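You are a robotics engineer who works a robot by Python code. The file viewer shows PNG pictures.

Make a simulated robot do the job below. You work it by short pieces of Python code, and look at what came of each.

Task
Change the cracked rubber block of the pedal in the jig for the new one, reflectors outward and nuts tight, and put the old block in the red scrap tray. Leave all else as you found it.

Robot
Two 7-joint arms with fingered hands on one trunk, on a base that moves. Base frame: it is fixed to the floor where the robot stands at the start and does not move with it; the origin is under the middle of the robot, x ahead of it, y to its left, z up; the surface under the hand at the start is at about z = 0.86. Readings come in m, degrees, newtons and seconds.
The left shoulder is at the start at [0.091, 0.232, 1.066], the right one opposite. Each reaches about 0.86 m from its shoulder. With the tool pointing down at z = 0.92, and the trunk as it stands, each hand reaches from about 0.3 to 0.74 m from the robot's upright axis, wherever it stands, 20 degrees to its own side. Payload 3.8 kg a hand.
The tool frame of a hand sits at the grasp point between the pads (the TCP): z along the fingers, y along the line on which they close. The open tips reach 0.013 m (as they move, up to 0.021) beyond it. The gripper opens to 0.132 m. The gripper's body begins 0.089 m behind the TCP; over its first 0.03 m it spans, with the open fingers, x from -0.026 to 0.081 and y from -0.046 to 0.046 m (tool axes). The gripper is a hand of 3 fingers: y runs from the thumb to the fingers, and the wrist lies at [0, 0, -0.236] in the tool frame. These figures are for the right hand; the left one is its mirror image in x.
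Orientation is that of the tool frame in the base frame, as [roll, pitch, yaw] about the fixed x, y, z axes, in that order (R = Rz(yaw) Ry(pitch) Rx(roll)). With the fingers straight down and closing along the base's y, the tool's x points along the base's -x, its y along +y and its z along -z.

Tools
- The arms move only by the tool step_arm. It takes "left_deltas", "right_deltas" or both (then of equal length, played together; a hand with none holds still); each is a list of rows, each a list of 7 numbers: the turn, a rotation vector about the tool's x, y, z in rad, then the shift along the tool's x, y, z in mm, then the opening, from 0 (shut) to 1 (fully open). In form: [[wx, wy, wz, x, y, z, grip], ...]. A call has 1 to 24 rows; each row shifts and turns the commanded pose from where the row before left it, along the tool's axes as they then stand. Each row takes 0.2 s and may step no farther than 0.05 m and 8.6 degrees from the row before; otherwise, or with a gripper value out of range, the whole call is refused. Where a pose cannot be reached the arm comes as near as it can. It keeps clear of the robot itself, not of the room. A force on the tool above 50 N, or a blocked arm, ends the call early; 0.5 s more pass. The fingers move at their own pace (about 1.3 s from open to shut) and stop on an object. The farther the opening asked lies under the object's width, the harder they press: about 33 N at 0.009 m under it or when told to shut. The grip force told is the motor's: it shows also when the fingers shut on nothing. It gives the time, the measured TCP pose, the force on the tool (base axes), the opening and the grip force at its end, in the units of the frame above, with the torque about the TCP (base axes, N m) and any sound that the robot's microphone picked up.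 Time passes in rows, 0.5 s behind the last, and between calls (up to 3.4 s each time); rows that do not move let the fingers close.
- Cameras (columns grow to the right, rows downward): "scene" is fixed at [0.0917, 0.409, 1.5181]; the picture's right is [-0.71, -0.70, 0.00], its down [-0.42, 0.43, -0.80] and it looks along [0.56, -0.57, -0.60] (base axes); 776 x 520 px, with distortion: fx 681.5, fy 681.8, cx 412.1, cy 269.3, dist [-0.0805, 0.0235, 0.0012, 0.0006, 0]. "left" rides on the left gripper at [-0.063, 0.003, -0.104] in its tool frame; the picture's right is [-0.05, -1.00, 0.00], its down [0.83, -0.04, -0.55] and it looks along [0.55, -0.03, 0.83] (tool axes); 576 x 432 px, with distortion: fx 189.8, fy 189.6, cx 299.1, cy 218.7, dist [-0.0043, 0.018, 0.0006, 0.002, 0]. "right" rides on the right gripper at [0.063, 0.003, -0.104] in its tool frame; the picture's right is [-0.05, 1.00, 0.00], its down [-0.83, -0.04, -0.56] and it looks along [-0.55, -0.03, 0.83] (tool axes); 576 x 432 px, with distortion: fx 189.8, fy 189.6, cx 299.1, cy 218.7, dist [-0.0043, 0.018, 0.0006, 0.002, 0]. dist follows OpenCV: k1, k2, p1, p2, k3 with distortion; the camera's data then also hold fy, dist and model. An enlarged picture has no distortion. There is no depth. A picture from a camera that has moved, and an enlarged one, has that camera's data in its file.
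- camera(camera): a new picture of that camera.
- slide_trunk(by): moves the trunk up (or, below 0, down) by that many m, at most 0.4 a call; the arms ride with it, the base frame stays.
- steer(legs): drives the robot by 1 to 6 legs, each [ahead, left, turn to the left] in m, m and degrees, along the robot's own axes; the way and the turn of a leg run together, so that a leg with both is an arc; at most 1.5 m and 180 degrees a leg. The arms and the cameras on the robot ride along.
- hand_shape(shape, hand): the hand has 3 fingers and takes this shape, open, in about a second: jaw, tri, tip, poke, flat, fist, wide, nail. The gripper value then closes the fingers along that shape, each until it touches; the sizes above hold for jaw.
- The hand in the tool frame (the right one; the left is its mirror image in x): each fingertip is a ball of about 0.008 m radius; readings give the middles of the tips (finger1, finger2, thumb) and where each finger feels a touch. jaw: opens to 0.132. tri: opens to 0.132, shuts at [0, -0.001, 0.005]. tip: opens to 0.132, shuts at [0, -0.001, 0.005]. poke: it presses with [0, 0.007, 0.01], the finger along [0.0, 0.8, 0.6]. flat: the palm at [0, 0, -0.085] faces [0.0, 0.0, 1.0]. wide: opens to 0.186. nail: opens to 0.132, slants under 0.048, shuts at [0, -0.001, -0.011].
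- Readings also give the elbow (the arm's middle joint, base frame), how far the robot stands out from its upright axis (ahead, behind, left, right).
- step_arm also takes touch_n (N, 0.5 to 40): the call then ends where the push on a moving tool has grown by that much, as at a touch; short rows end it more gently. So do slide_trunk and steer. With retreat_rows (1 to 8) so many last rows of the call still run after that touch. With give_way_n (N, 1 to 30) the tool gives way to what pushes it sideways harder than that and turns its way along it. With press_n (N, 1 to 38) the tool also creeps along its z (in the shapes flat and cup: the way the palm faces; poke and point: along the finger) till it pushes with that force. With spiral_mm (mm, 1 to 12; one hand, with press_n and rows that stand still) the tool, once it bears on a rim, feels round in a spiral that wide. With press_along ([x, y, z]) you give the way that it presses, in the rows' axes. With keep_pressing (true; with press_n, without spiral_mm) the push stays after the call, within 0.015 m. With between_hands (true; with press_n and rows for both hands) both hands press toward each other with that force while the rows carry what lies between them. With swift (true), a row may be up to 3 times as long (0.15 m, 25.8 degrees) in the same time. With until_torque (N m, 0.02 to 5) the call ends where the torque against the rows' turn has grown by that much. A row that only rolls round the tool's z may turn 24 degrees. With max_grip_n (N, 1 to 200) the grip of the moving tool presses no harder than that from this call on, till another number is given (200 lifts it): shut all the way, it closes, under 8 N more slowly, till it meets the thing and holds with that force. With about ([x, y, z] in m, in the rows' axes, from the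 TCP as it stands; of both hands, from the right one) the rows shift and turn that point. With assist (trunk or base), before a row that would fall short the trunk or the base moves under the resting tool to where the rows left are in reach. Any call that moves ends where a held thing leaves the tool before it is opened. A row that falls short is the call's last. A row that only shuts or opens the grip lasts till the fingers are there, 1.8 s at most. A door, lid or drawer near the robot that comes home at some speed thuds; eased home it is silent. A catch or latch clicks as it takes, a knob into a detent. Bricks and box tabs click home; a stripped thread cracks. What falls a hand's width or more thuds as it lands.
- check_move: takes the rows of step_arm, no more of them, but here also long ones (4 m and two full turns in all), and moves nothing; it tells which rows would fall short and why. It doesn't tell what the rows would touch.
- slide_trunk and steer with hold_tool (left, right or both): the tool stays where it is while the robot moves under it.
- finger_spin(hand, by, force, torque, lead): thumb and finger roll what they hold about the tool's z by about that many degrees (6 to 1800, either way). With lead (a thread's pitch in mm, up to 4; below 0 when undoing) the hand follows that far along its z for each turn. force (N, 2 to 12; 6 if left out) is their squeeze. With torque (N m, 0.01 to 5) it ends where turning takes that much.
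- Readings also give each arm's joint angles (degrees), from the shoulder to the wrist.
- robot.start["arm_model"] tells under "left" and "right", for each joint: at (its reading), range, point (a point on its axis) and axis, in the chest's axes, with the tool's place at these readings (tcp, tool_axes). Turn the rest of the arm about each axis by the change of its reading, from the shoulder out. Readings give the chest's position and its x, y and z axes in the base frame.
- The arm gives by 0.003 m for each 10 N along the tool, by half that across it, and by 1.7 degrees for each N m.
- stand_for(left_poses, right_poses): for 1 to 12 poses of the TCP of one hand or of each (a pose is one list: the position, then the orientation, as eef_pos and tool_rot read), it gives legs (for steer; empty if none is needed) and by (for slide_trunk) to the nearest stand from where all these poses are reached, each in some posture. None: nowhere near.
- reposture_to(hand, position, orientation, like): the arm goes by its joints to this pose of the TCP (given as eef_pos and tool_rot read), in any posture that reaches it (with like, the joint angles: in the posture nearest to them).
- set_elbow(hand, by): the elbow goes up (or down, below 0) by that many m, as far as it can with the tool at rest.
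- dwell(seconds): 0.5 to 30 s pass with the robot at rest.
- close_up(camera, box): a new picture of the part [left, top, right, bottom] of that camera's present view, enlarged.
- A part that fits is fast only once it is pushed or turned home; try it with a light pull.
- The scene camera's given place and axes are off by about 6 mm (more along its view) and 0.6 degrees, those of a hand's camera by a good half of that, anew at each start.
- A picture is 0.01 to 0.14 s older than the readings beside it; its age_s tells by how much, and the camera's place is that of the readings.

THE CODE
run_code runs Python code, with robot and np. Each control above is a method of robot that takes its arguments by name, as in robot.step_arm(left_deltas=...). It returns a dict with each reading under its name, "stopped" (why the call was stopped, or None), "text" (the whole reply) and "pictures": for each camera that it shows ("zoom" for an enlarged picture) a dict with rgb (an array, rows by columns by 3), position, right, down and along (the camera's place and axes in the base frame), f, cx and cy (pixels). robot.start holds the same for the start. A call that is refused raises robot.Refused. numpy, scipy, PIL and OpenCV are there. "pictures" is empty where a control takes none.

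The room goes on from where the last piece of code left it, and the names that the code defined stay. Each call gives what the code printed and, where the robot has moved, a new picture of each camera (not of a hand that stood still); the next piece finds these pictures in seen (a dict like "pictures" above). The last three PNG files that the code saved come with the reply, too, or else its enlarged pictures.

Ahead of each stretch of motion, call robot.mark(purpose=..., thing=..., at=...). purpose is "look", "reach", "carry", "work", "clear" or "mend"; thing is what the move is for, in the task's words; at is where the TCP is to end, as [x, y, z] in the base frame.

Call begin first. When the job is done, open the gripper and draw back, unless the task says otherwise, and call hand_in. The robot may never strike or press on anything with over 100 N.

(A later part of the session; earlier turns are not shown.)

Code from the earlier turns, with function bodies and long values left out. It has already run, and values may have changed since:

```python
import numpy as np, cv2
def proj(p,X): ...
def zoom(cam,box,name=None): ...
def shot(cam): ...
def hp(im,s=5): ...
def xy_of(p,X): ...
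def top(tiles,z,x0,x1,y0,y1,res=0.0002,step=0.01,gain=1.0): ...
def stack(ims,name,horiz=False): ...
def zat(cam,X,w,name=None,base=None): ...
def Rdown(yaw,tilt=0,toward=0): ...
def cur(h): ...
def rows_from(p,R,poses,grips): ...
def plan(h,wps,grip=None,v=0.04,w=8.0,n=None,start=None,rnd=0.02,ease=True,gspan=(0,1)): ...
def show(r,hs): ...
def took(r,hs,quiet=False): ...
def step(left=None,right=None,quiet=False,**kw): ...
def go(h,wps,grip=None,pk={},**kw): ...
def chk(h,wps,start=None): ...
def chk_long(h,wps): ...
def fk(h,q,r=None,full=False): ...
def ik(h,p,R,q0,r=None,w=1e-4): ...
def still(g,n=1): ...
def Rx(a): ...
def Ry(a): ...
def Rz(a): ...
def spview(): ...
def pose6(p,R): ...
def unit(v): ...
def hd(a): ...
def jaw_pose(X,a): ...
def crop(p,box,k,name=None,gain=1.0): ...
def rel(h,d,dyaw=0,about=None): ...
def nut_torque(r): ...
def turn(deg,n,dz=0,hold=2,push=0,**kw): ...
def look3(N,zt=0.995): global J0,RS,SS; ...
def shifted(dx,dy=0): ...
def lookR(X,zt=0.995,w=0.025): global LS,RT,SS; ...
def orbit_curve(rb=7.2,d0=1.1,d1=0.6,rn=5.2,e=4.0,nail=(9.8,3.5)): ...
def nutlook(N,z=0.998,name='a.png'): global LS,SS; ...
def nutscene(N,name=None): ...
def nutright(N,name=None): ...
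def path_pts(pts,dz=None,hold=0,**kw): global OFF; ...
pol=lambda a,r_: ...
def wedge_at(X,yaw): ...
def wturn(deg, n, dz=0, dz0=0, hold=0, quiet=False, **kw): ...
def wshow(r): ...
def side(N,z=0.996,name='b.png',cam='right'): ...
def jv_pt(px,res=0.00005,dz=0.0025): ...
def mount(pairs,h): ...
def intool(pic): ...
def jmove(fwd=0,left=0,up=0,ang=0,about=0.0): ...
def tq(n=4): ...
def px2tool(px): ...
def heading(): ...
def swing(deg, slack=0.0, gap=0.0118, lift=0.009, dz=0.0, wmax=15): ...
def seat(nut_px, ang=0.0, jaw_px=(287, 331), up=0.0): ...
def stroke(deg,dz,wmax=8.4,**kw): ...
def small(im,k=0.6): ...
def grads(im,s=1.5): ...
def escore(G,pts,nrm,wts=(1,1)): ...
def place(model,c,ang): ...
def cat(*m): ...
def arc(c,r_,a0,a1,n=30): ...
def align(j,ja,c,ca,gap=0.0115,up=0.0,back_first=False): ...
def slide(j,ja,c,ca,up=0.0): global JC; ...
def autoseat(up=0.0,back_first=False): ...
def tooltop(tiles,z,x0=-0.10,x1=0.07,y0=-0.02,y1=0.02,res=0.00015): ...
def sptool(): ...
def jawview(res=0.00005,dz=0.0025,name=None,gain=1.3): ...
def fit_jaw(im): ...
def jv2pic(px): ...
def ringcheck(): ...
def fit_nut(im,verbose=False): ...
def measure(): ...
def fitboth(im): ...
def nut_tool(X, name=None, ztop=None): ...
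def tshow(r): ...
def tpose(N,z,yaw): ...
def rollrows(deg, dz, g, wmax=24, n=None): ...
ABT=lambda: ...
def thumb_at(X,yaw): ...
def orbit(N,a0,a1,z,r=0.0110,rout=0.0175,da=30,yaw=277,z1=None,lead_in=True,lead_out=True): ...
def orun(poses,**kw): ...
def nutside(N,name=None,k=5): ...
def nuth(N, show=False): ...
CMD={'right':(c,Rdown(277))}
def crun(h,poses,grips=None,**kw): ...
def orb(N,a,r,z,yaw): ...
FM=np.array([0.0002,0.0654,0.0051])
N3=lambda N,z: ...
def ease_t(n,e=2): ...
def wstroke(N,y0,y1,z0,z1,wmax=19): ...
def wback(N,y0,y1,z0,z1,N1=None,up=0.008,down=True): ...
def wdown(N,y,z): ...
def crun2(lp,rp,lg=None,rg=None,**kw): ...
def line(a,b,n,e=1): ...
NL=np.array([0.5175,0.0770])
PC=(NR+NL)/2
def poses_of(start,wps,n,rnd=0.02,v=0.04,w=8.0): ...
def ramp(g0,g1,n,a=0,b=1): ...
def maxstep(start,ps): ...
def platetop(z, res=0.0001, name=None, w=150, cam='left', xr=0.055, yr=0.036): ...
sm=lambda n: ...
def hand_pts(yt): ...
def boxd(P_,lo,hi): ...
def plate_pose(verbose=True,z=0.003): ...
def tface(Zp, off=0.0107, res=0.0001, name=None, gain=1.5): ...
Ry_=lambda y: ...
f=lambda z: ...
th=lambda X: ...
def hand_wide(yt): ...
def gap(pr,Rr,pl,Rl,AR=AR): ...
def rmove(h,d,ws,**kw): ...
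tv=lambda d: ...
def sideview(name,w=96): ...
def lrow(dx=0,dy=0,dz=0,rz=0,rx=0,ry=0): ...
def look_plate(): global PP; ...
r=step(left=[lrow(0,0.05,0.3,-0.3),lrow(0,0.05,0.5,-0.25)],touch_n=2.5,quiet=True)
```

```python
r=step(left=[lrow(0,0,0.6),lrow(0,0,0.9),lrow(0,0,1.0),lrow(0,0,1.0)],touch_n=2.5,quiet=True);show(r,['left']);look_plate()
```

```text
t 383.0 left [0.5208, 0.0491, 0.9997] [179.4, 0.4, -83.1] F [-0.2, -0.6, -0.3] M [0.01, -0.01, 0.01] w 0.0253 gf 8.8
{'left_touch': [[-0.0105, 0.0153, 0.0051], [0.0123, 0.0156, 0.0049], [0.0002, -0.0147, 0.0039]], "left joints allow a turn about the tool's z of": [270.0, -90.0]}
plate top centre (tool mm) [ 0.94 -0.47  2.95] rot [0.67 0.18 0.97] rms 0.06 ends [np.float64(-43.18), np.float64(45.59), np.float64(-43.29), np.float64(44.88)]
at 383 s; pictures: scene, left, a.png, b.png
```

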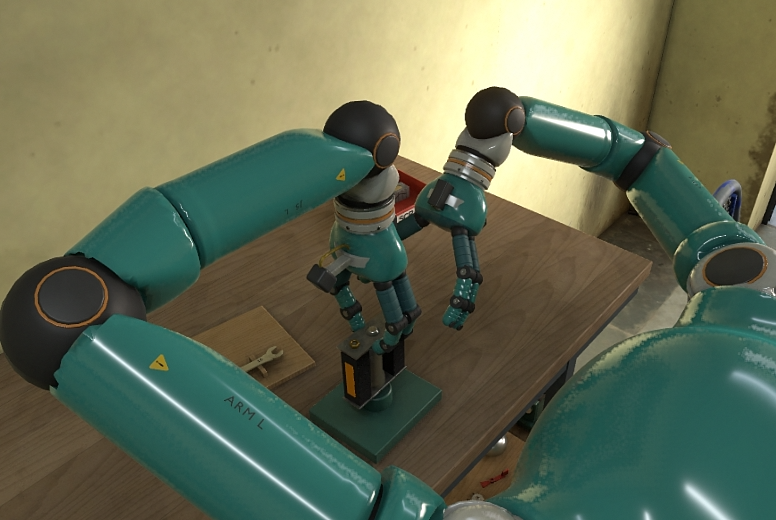

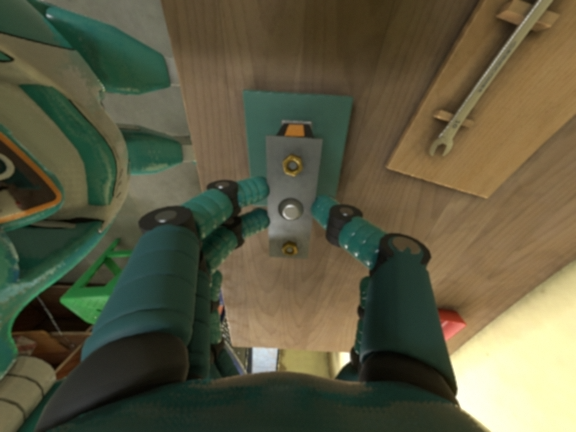

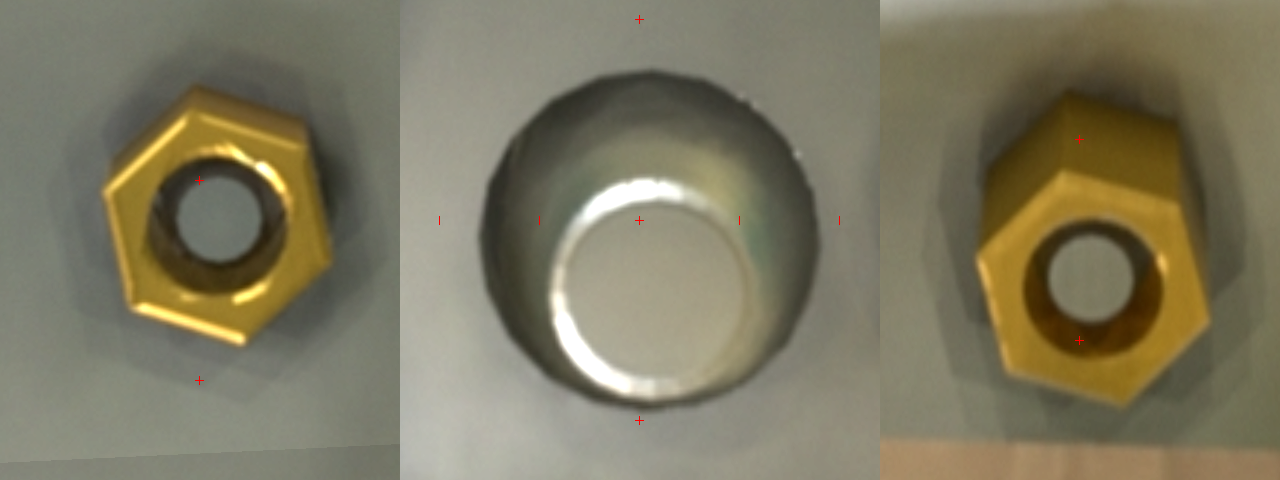

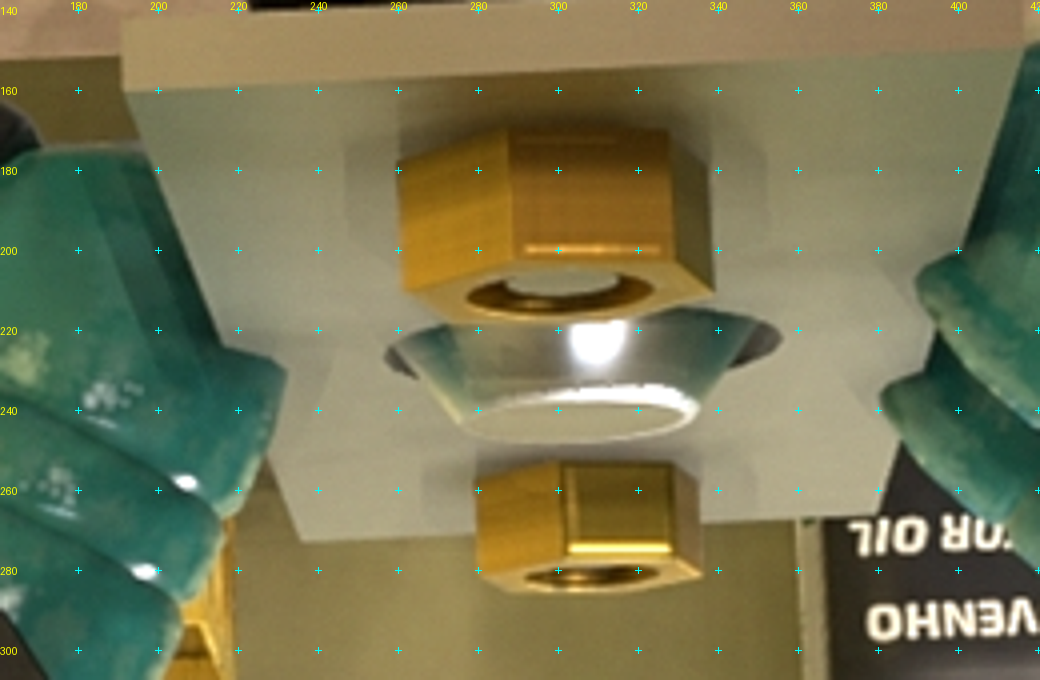

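```python
r=step(left=[lrow(0,0,d) for d in (0.8,1.2,1.2,1.2,1.0,0.8,0.6)],touch_n=2.0,quiet=True);show(r,['left']);look_plate();zat('scene',N3(PC,0.985),130,'c.png')
```

```text
STOPPED stopped in row 7 (left hand): the force on the tool changed by as much as was asked; the commanded pose now lies on the row's line, as far along as the tool got
t 385.0 left [0.5225, 0.0492, 0.9935] [179.4, 0.4, -83.1] F [-0.6, -0.2, 0.5] M [-0.03, 0.0, 0.0] w 0.0253 gf 9.3
{'left_touch': [[-0.0109, 0.0146, 0.0053], [0.0118, 0.0154, 0.0049], [-0.0006, -0.0135, 0.0039]], "left joints allow a turn about the tool's z of": [270.0, -90.0], 'stopped in row 7 (left hand)': "the force on the tool changed by as much as was asked; the commanded pose now lies on the row's line, as far along as the tool got"}
plate top centre (tool mm) [ 0.82 -0.48  2.66] rot [0.59 0.42 0.97] rms 0.06 ends [np.float64(-43.26), np.float64(45.95), np.float64(-43.4), np.float64(45.27)]
at 385 s; pictures: scene, left, a.png, b.png, c.png
```

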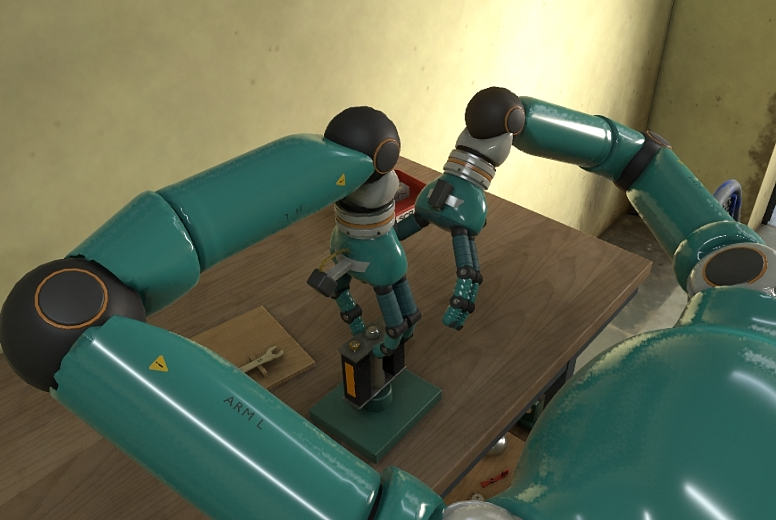

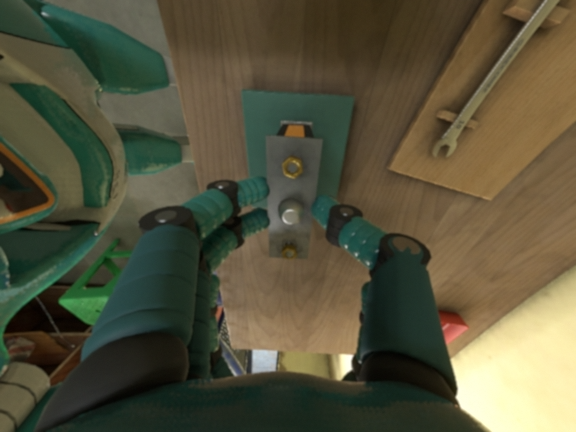

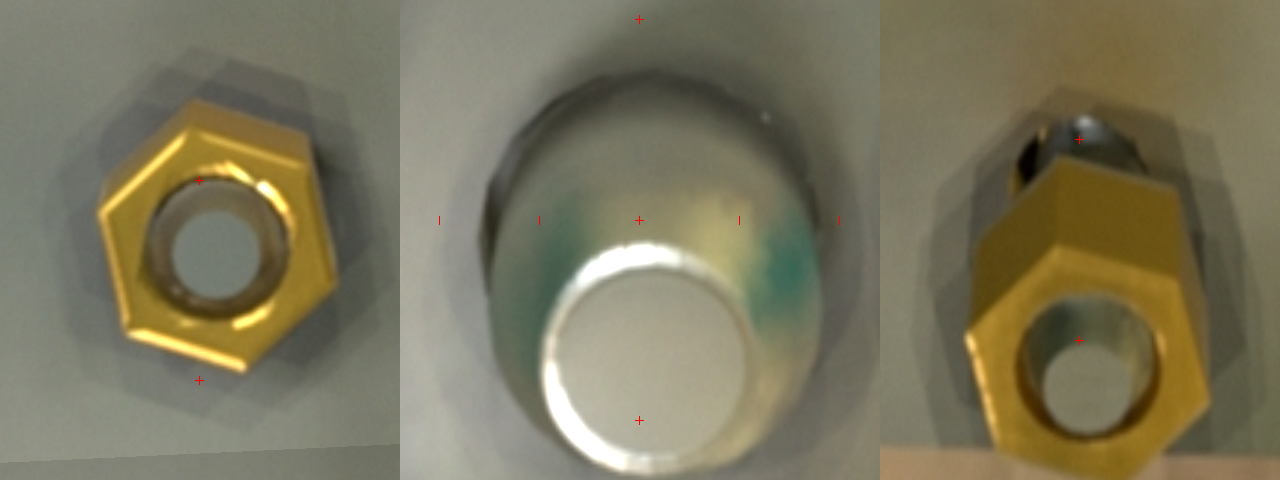

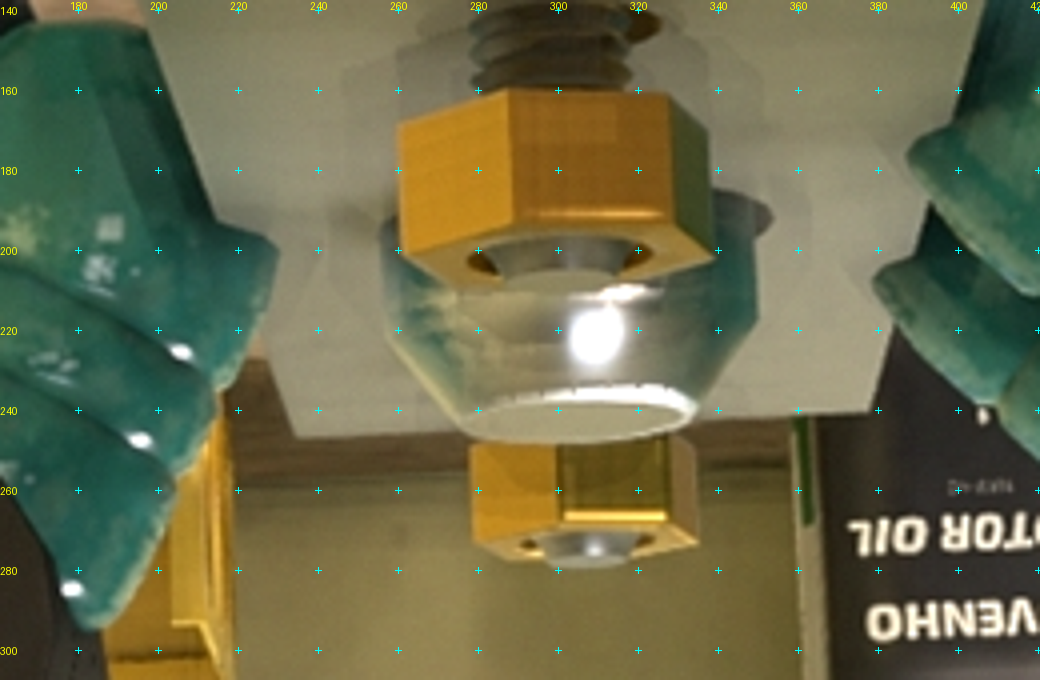

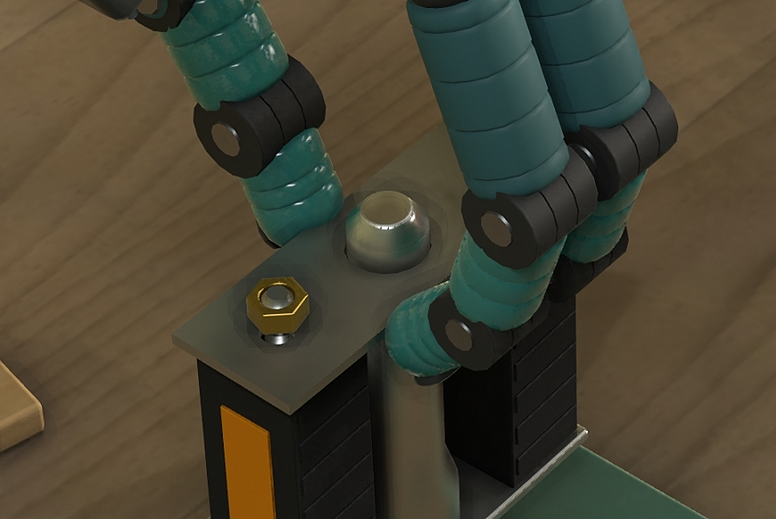

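```python
robot.mark(purpose='clear',thing='top plate of the pedal',at=[0.4945,0.292,1.007])
r=step(left=still(0.3)+[[0,0,0,0,0,-2,0.42]],quiet=True)
CMD['left']=cur('left');CMD['right']=cur('right');pl,Rl=CMD['left'];p,R=CMD['right']
PARK=(np.array([0.4935,0.292,1.007]),Rdown(277))
lp=poses_of(CMD['left'],[(pl+0.03*hd(97)+[0,0,0.012],Rl),PARK],11)
NR=np.array([0.5250,0.0155]);tg=wedge_at(N3(NR,1.008),345)
rp=[CMD['right']]*2+poses_of(CMD['right'],[((0.533,0.01,1.035),Rdown(300,25,110)),(tg[0]+[0,0,0.014],tg[1])],13)+[(tg[0]+[0,0,0.007],tg[1]),(tg[0]+[0,0,0.002],tg[1]),tg]
print(maxstep(CMD['right'],rp),[float(gap(*rp[i],*lp[min(i,10)])[0]) for i in range(len(rp))]);print(np.round([min((pp+RR@np.array(t))[2] for t in ([0.012,0.066,0.005],[-0.012,0.066,0.005],[0,-0.067,0.004])) for pp,RR in rp],3))
robot.mark(purpose='reach',thing='nut of the new block',at=[float(v) for v in tg[0]])
r=crun2(lp,rp);wshow(r)
Z=zat('right',N3(NR,1.0),96,'b.png');stack([nutside(NR),nutscene(NR)],'a.png',True)
```

```text
(np.float64(0.01), np.float64(6.9)) [0.0414, 0.0652, 0.0884, 0.1044, 0.1135, 0.123, 0.1325, 0.1439, 0.1508, 0.1528, 0.1455, 0.1295, 0.1143, 0.1029, 0.0975, 0.1001, 0.1022, 0.1031]
[0.994 0.994 0.997 1.002 1.008 1.015 1.02  1.019 1.019 1.018 1.019 1.019
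 1.02  1.021 1.022 1.015 1.01  1.008]
 t 390.5 yaw 345.1 mid [0.5246 0.0153 1.0074] F [ 0.5  0.5 -0.5] T -0.053 tips [[0.0122, 0.0646, 0.0061], [-0.0121, 0.0654, 0.0055]] None {}
at 390 s; pictures: scene, right, left, b.png, a.png
```

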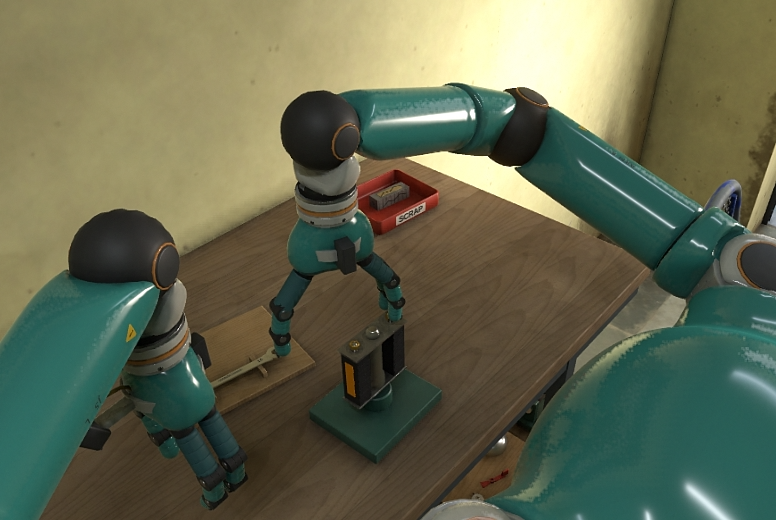

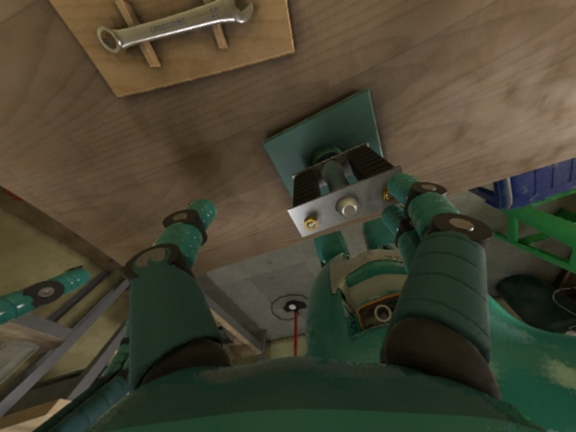

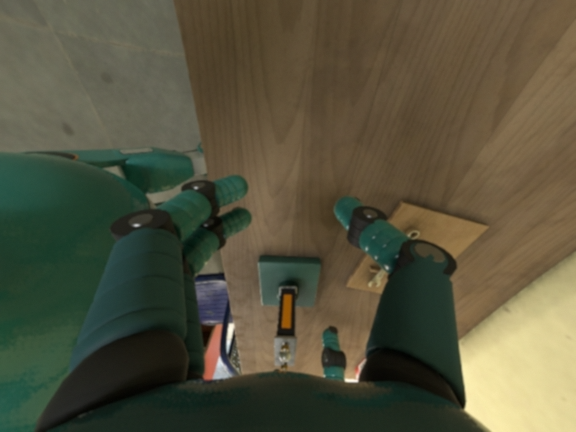

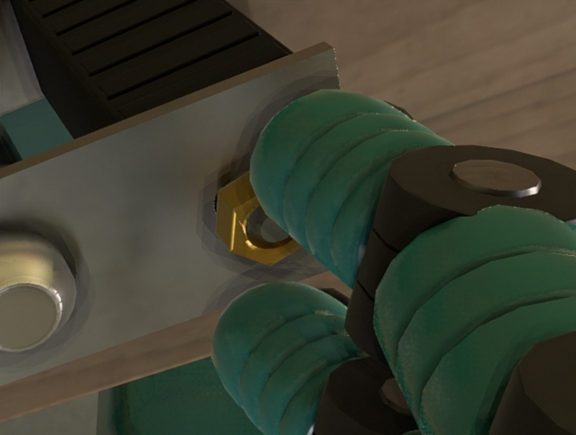

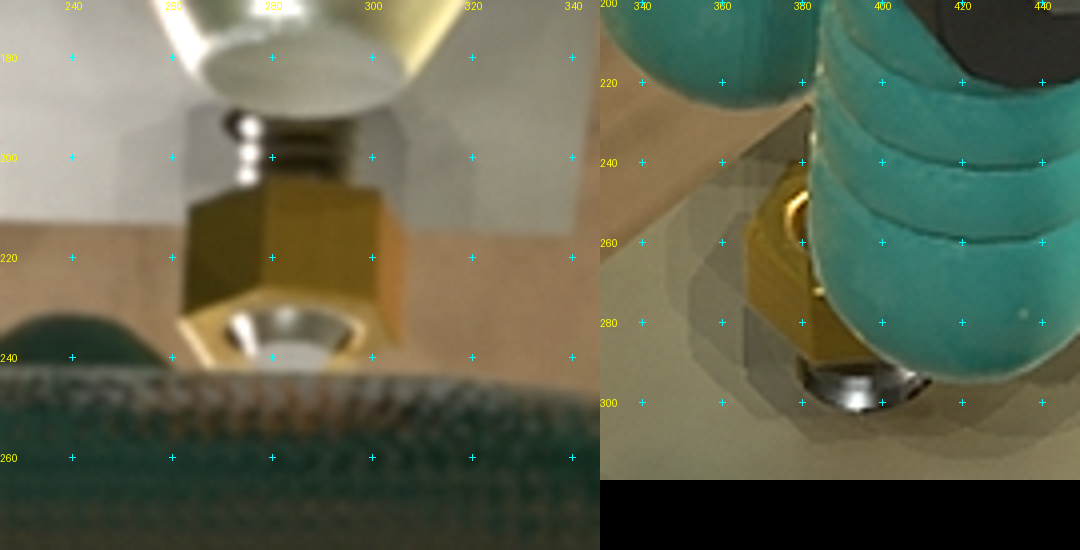

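```python
robot.mark(purpose='work',thing='nut of the new block',at=[float(v) for v in wedge_at(N3(NR,1.0),25)[0]])
a=nutside(NR)
r=crun('right',[wedge_at(N3(NR,1.0052),345)]+wdown(NR,345,1.0008)+wstroke(NR,345,165,1.0006,1.0002,wmax=15),swift=True);wshow(r);b=nutside(NR)
stack([a,b,nutscene(NR)],'a.png',True)
```

```text
t 394.6 yaw 165.4 mid [0.5252 0.0161 1.0007] F [-1.3  0.   0.1] T 0.027 tips [[0.0118, 0.0664, 0.0051], [-0.0119, 0.0653, 0.0054]] [[0.0053, 0.066, 0.0084], [-0.0054, 0.064, 0.0071], None] {}
at 395 s; pictures: scene, right, a.png
```

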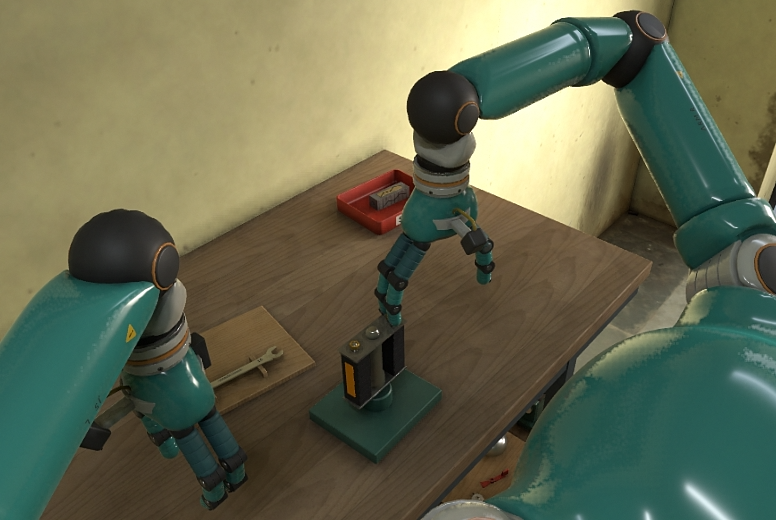

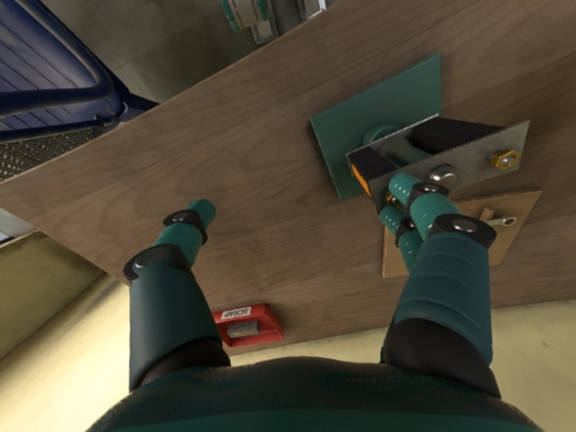

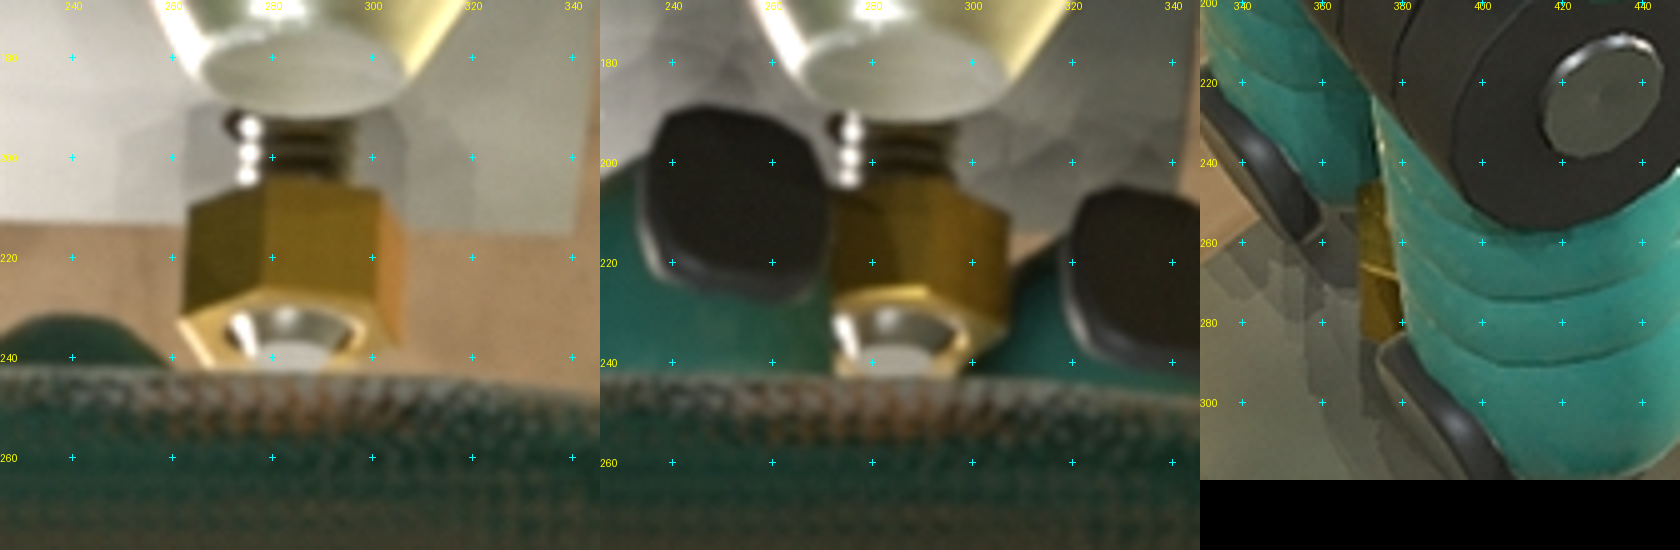

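```python
def nutside2(N,name=None,k=6,box=None):
    box=box or SBOX[tuple(np.round(N[:2],2))] if 0 else box
    Z=zoom('left',box);return Z
bl=shot('left');BX={}
for nm,N in (('R',NR),('L',NL)):
    u,v=proj(bl,N3(N,0.996));BX[nm]=[int(u)-48,int(v)-36,int(u)+48,int(v)+36]
def ns(nm,k=6):
    Z=zoom('left',BX[nm]);return crop(Z,(245,165,335,260),k,None,1.25)
a=ns('R')
r=crun('right',wstroke(NR,165,25,0.9998,0.9992,wmax=15),swift=True);wshow(r);b=ns('R')
stack([a,b,nutscene(NR)],'a.png',True)
```

```text
t 397.2 yaw 25.3 mid [0.5236 0.0143 1.0001] F [2.8 0.9 0.6] T -0.033 tips [[0.0118, 0.0664, 0.0051], [-0.0121, 0.0661, 0.0048]] [[0.0058, 0.0647, 0.0074], [-0.0048, 0.0654, 0.0072], None] {}
at 397 s; pictures: scene, right, a.png
```

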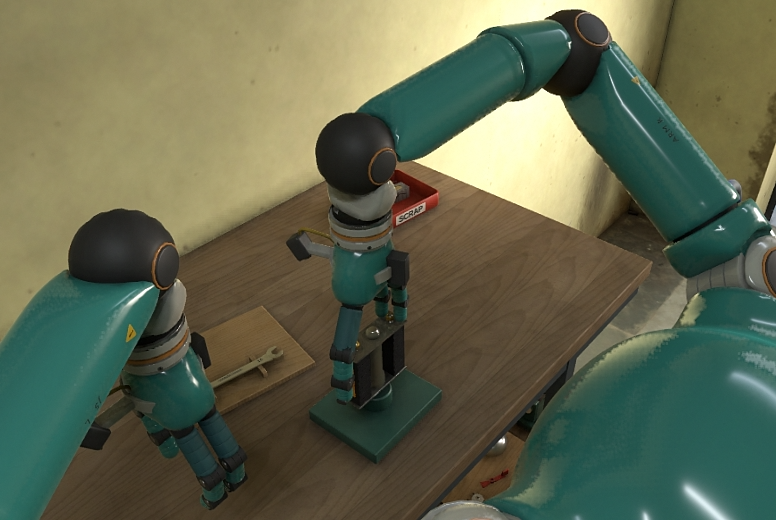

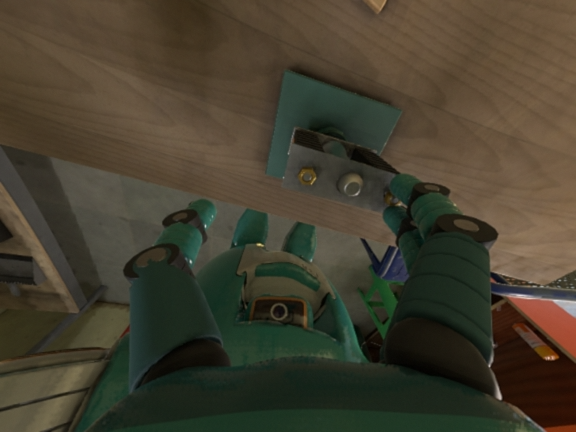

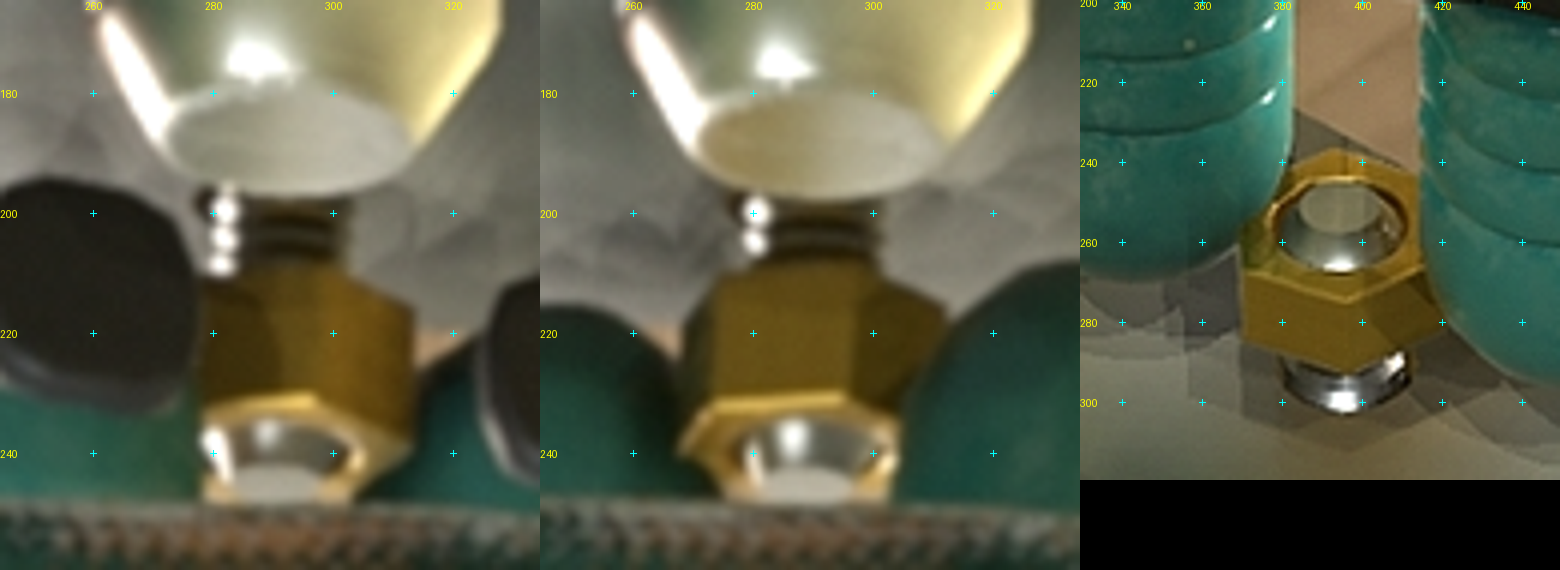

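```python
r=crun('right',[wedge_at(N3(NR+[0.0005,0],z),25) for z in (1.0008,1.0022,1.0034)]);wshow(r);c=ns('R')
stack([b,c,nutscene(NR)],'a.png',True)
```

```text
t 398.3 yaw 25.4 mid [0.5256 0.0159 1.0034] F [ 0.  -0.5  0. ] T -0.026 tips [[0.012, 0.0655, 0.0053], [-0.0118, 0.0637, 0.0061]] None {}
at 398 s; pictures: scene, right, a.png
```

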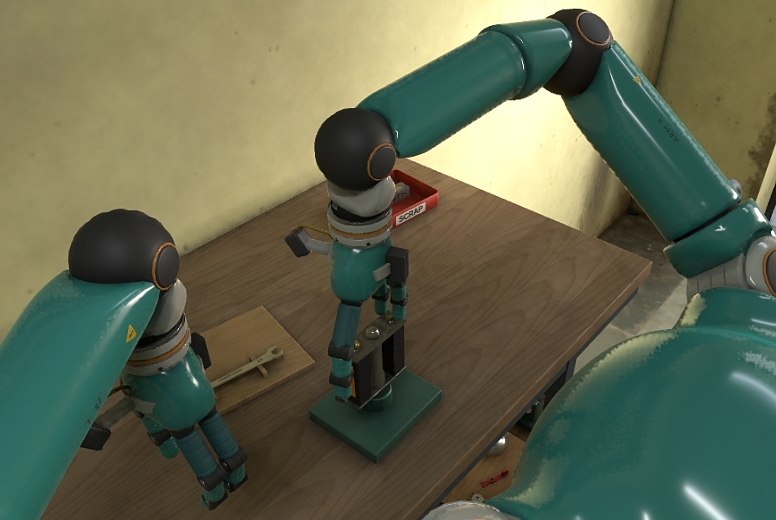

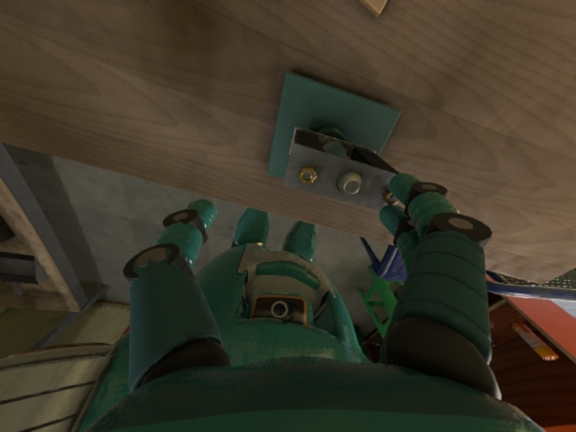

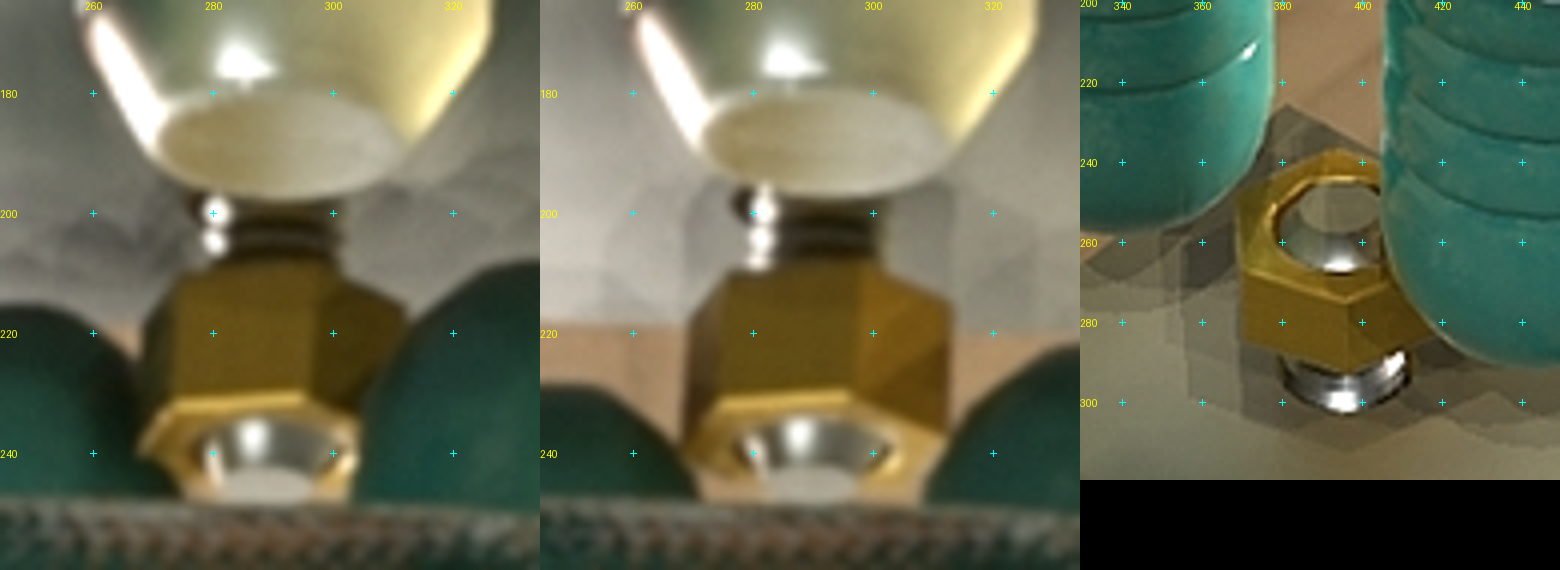

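```python
NR=np.array([0.5252,0.0156])
poses=[wedge_at(N3(NR,1.0062),28)]+[wedge_at(N3(NR,1.0075),28+(345-28)*t) for t in ease_t(16)]+[wedge_at(N3(NR,1.005),345)]+wdown(NR,345,0.9992)
r=crun('right',poses,swift=True);wshow(r);a=ns('R')
r=crun('right',wstroke(NR,345,25,0.9990,0.9980,wmax=17),swift=True);wshow(r);b=ns('R')
stack([a,b,nutscene(NR)],'a.png',True)
```

```text
t 403.0 yaw 345.1 mid [0.5241 0.0159 1.0016] F [-0.1  0.4  2.2] T 0.023 tips [[0.012, 0.0655, 0.0053], [-0.0126, 0.0655, 0.0054]] [[0.0057, 0.0666, 0.0063], [-0.0048, 0.0659, 0.0057], None] {}
 t 407.7 yaw 25.0 mid [0.5249 0.0146 0.9989] F [-0.4  0.8  0.8] T 0.022 tips [[0.0121, 0.0668, 0.0048], [-0.0126, 0.0655, 0.0054]] [[0.0065, 0.067, 0.0059], [-0.006, 0.0653, 0.0058], None] {}
at 408 s; pictures: scene, right, a.png
```

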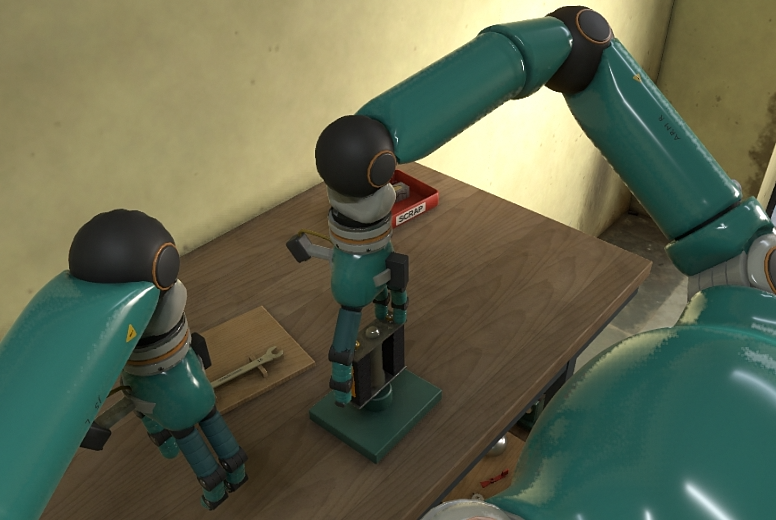

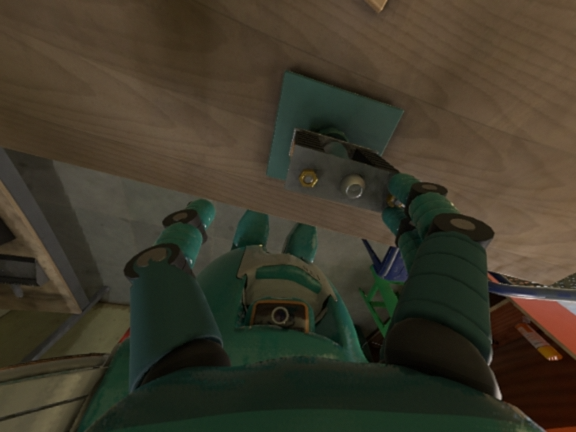

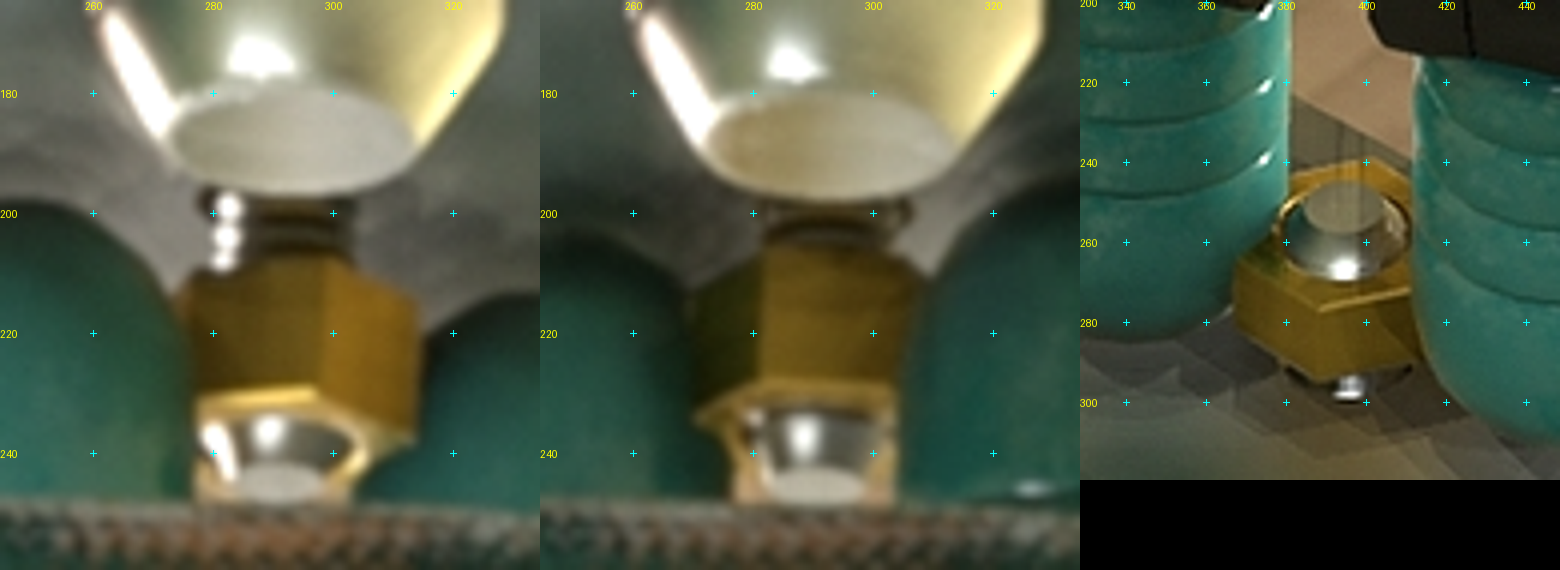

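```python
def cycle(N,nm,z0,z1,up=0.0075,y0=345,y1=25):
    p,R=CMD['right'];zc=(p+R@FM)[2]
    r=crun('right',wback(N,y1,y0,zc,z0,up=up),swift=True);wshow(r)
    r=crun('right',wstroke(N,y0,y1,z0,z1,wmax=17),swift=True);wshow(r);return ns(nm)
a=cycle(NR,'R',0.9982,0.9975);c=cycle(NR,'R',0.9976,0.9971)
stack([b,a,c],'a.png',True)
```

```text
t 412.5 yaw 345.0 mid [0.5236 0.014  0.9987] F [0.5 0.3 3.2] T -0.067 tips [[0.0114, 0.0668, 0.0053], [-0.0126, 0.0655, 0.0054]] [[0.0061, 0.0651, 0.006], [-0.0051, 0.0662, 0.0072], None] {}
 t 417.1 yaw 25.1 mid [0.5228 0.0152 0.9974] F [3.8 0.9 1.8] T -0.031 tips [[0.012, 0.0654, 0.0062], [-0.0126, 0.0655, 0.0054]] [[0.0071, 0.0684, 0.0072], [-0.0049, 0.0642, 0.0055], None] {}
 t 422.0 yaw 345.0 mid [0.5243 0.0149 0.9984] F [0.9 0.2 3. ] T -0.034 tips [[0.0126, 0.0666, 0.005], [-0.0126, 0.0655, 0.0054]] [[0.0051, 0.0653, 0.0062], [-0.0049, 0.067, 0.0056], None] {}
 t 426.7 yaw 25.4 mid [0.5241 0.0147 0.9999] F [ 1.6 -0.2  1.8] T -0.010 tips [[0.0111, 0.0657, 0.005], [-0.0126, 0.0655, 0.0054]] [[0.0051, 0.0666, 0.0074], [-0.0059, 0.0658, 0.008], None] {}
at 427 s; pictures: scene, a.png
```

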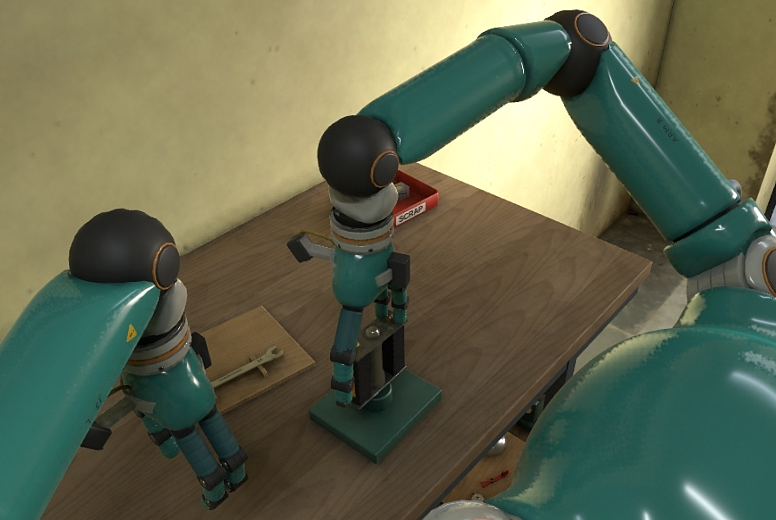

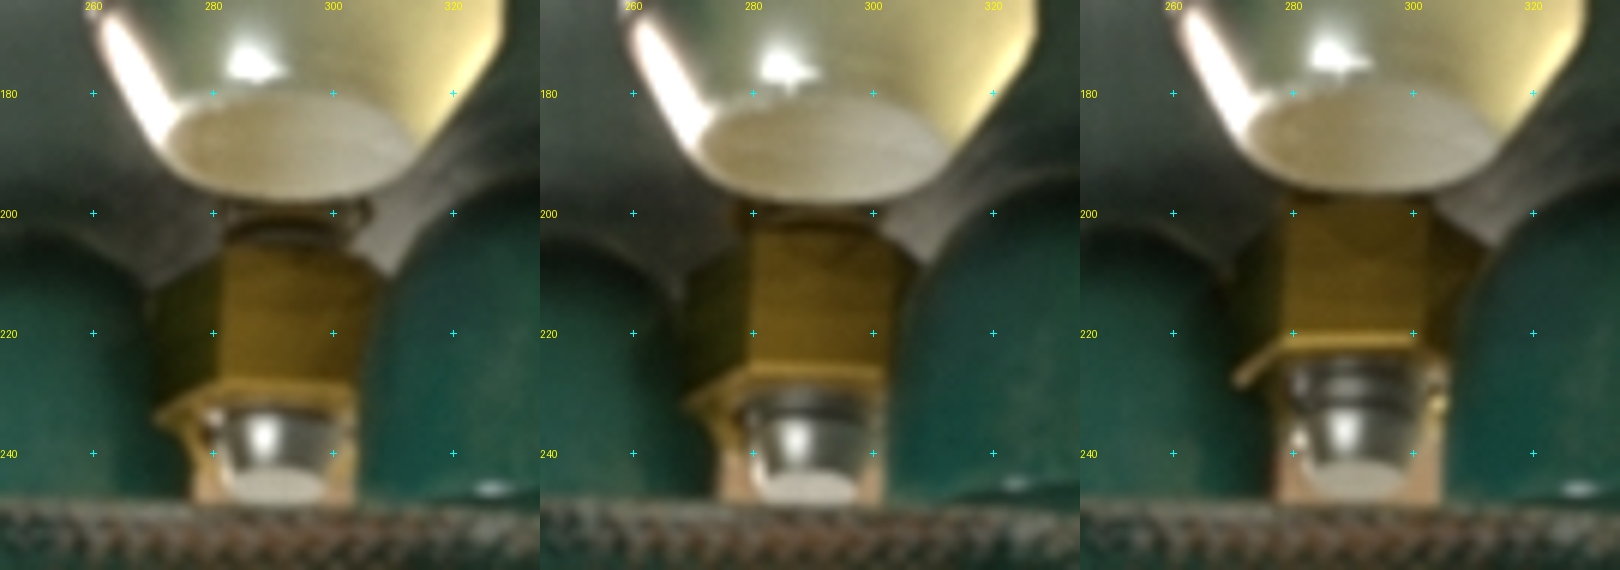

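```python
NR=np.array([0.5255,0.0158])
a=cycle(NR,'R',0.9968,0.9963)
stack([c,a,nutscene(NR)],'a.png',True)
```

```text
t 431.5 yaw 345.3 mid [0.5234 0.0164 0.998 ] F [0.2 0.3 1.5] T -0.007 tips [[0.0111, 0.0657, 0.005], [-0.0126, 0.0655, 0.0054]] [[0.005, 0.0662, 0.0057], [-0.0047, 0.0669, 0.0066], None] {}
 t 436.1 yaw 25.3 mid [0.5242 0.0158 0.9995] F [-1.  -1.5  0.9] T 0.031 tips [[0.0129, 0.0654, 0.0043], [-0.0126, 0.0655, 0.0054]] [[0.0056, 0.0656, 0.0081], [-0.0049, 0.0644, 0.0061], None] {}
at 436 s; pictures: scene, a.png
```

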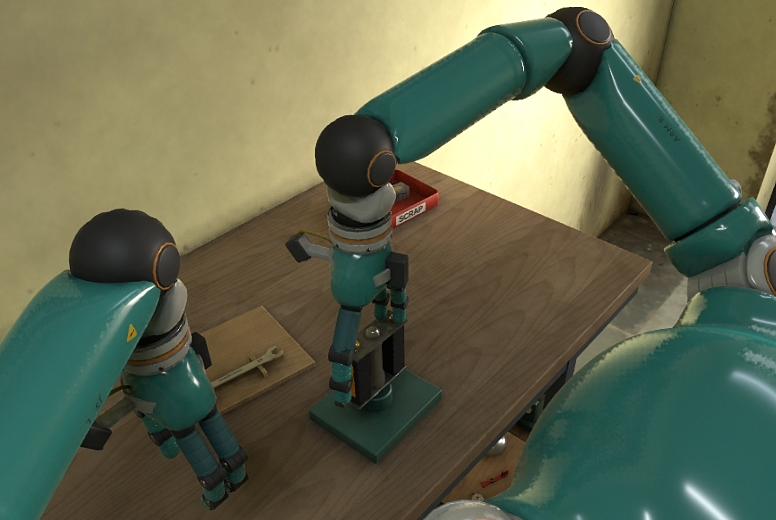

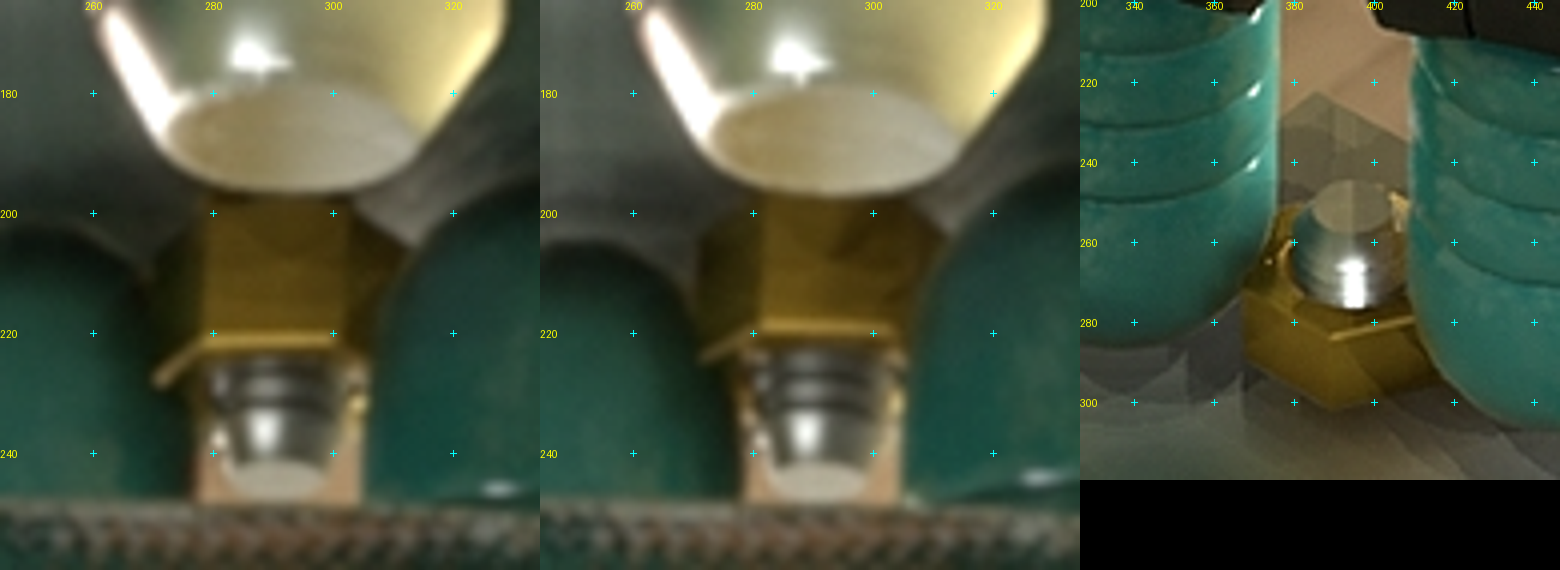

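```python
c=cycle(NR,'R',0.9958,0.9950)
stack([a,c,nutscene(NR)],'a.png',True)
```

```text
t 441.0 yaw 345.1 mid [0.5265 0.0153 0.9985] F [-0.7  1.1  2.2] T 0.073 tips [[0.0132, 0.0665, 0.0055], [-0.0119, 0.0654, 0.0063]] [[0.0054, 0.0649, 0.0069], [-0.0051, 0.0674, 0.0079], None] {}
 t 445.7 yaw 25.2 mid [0.525  0.0139 0.9985] F [-0.9  0.4  2.7] T 0.113 tips [[0.0127, 0.0677, 0.005], [-0.0118, 0.066, 0.005]] [[0.005, 0.0671, 0.0067], [-0.0081, 0.0693, 0.0111], None] {}
at 446 s; pictures: scene, a.png
```

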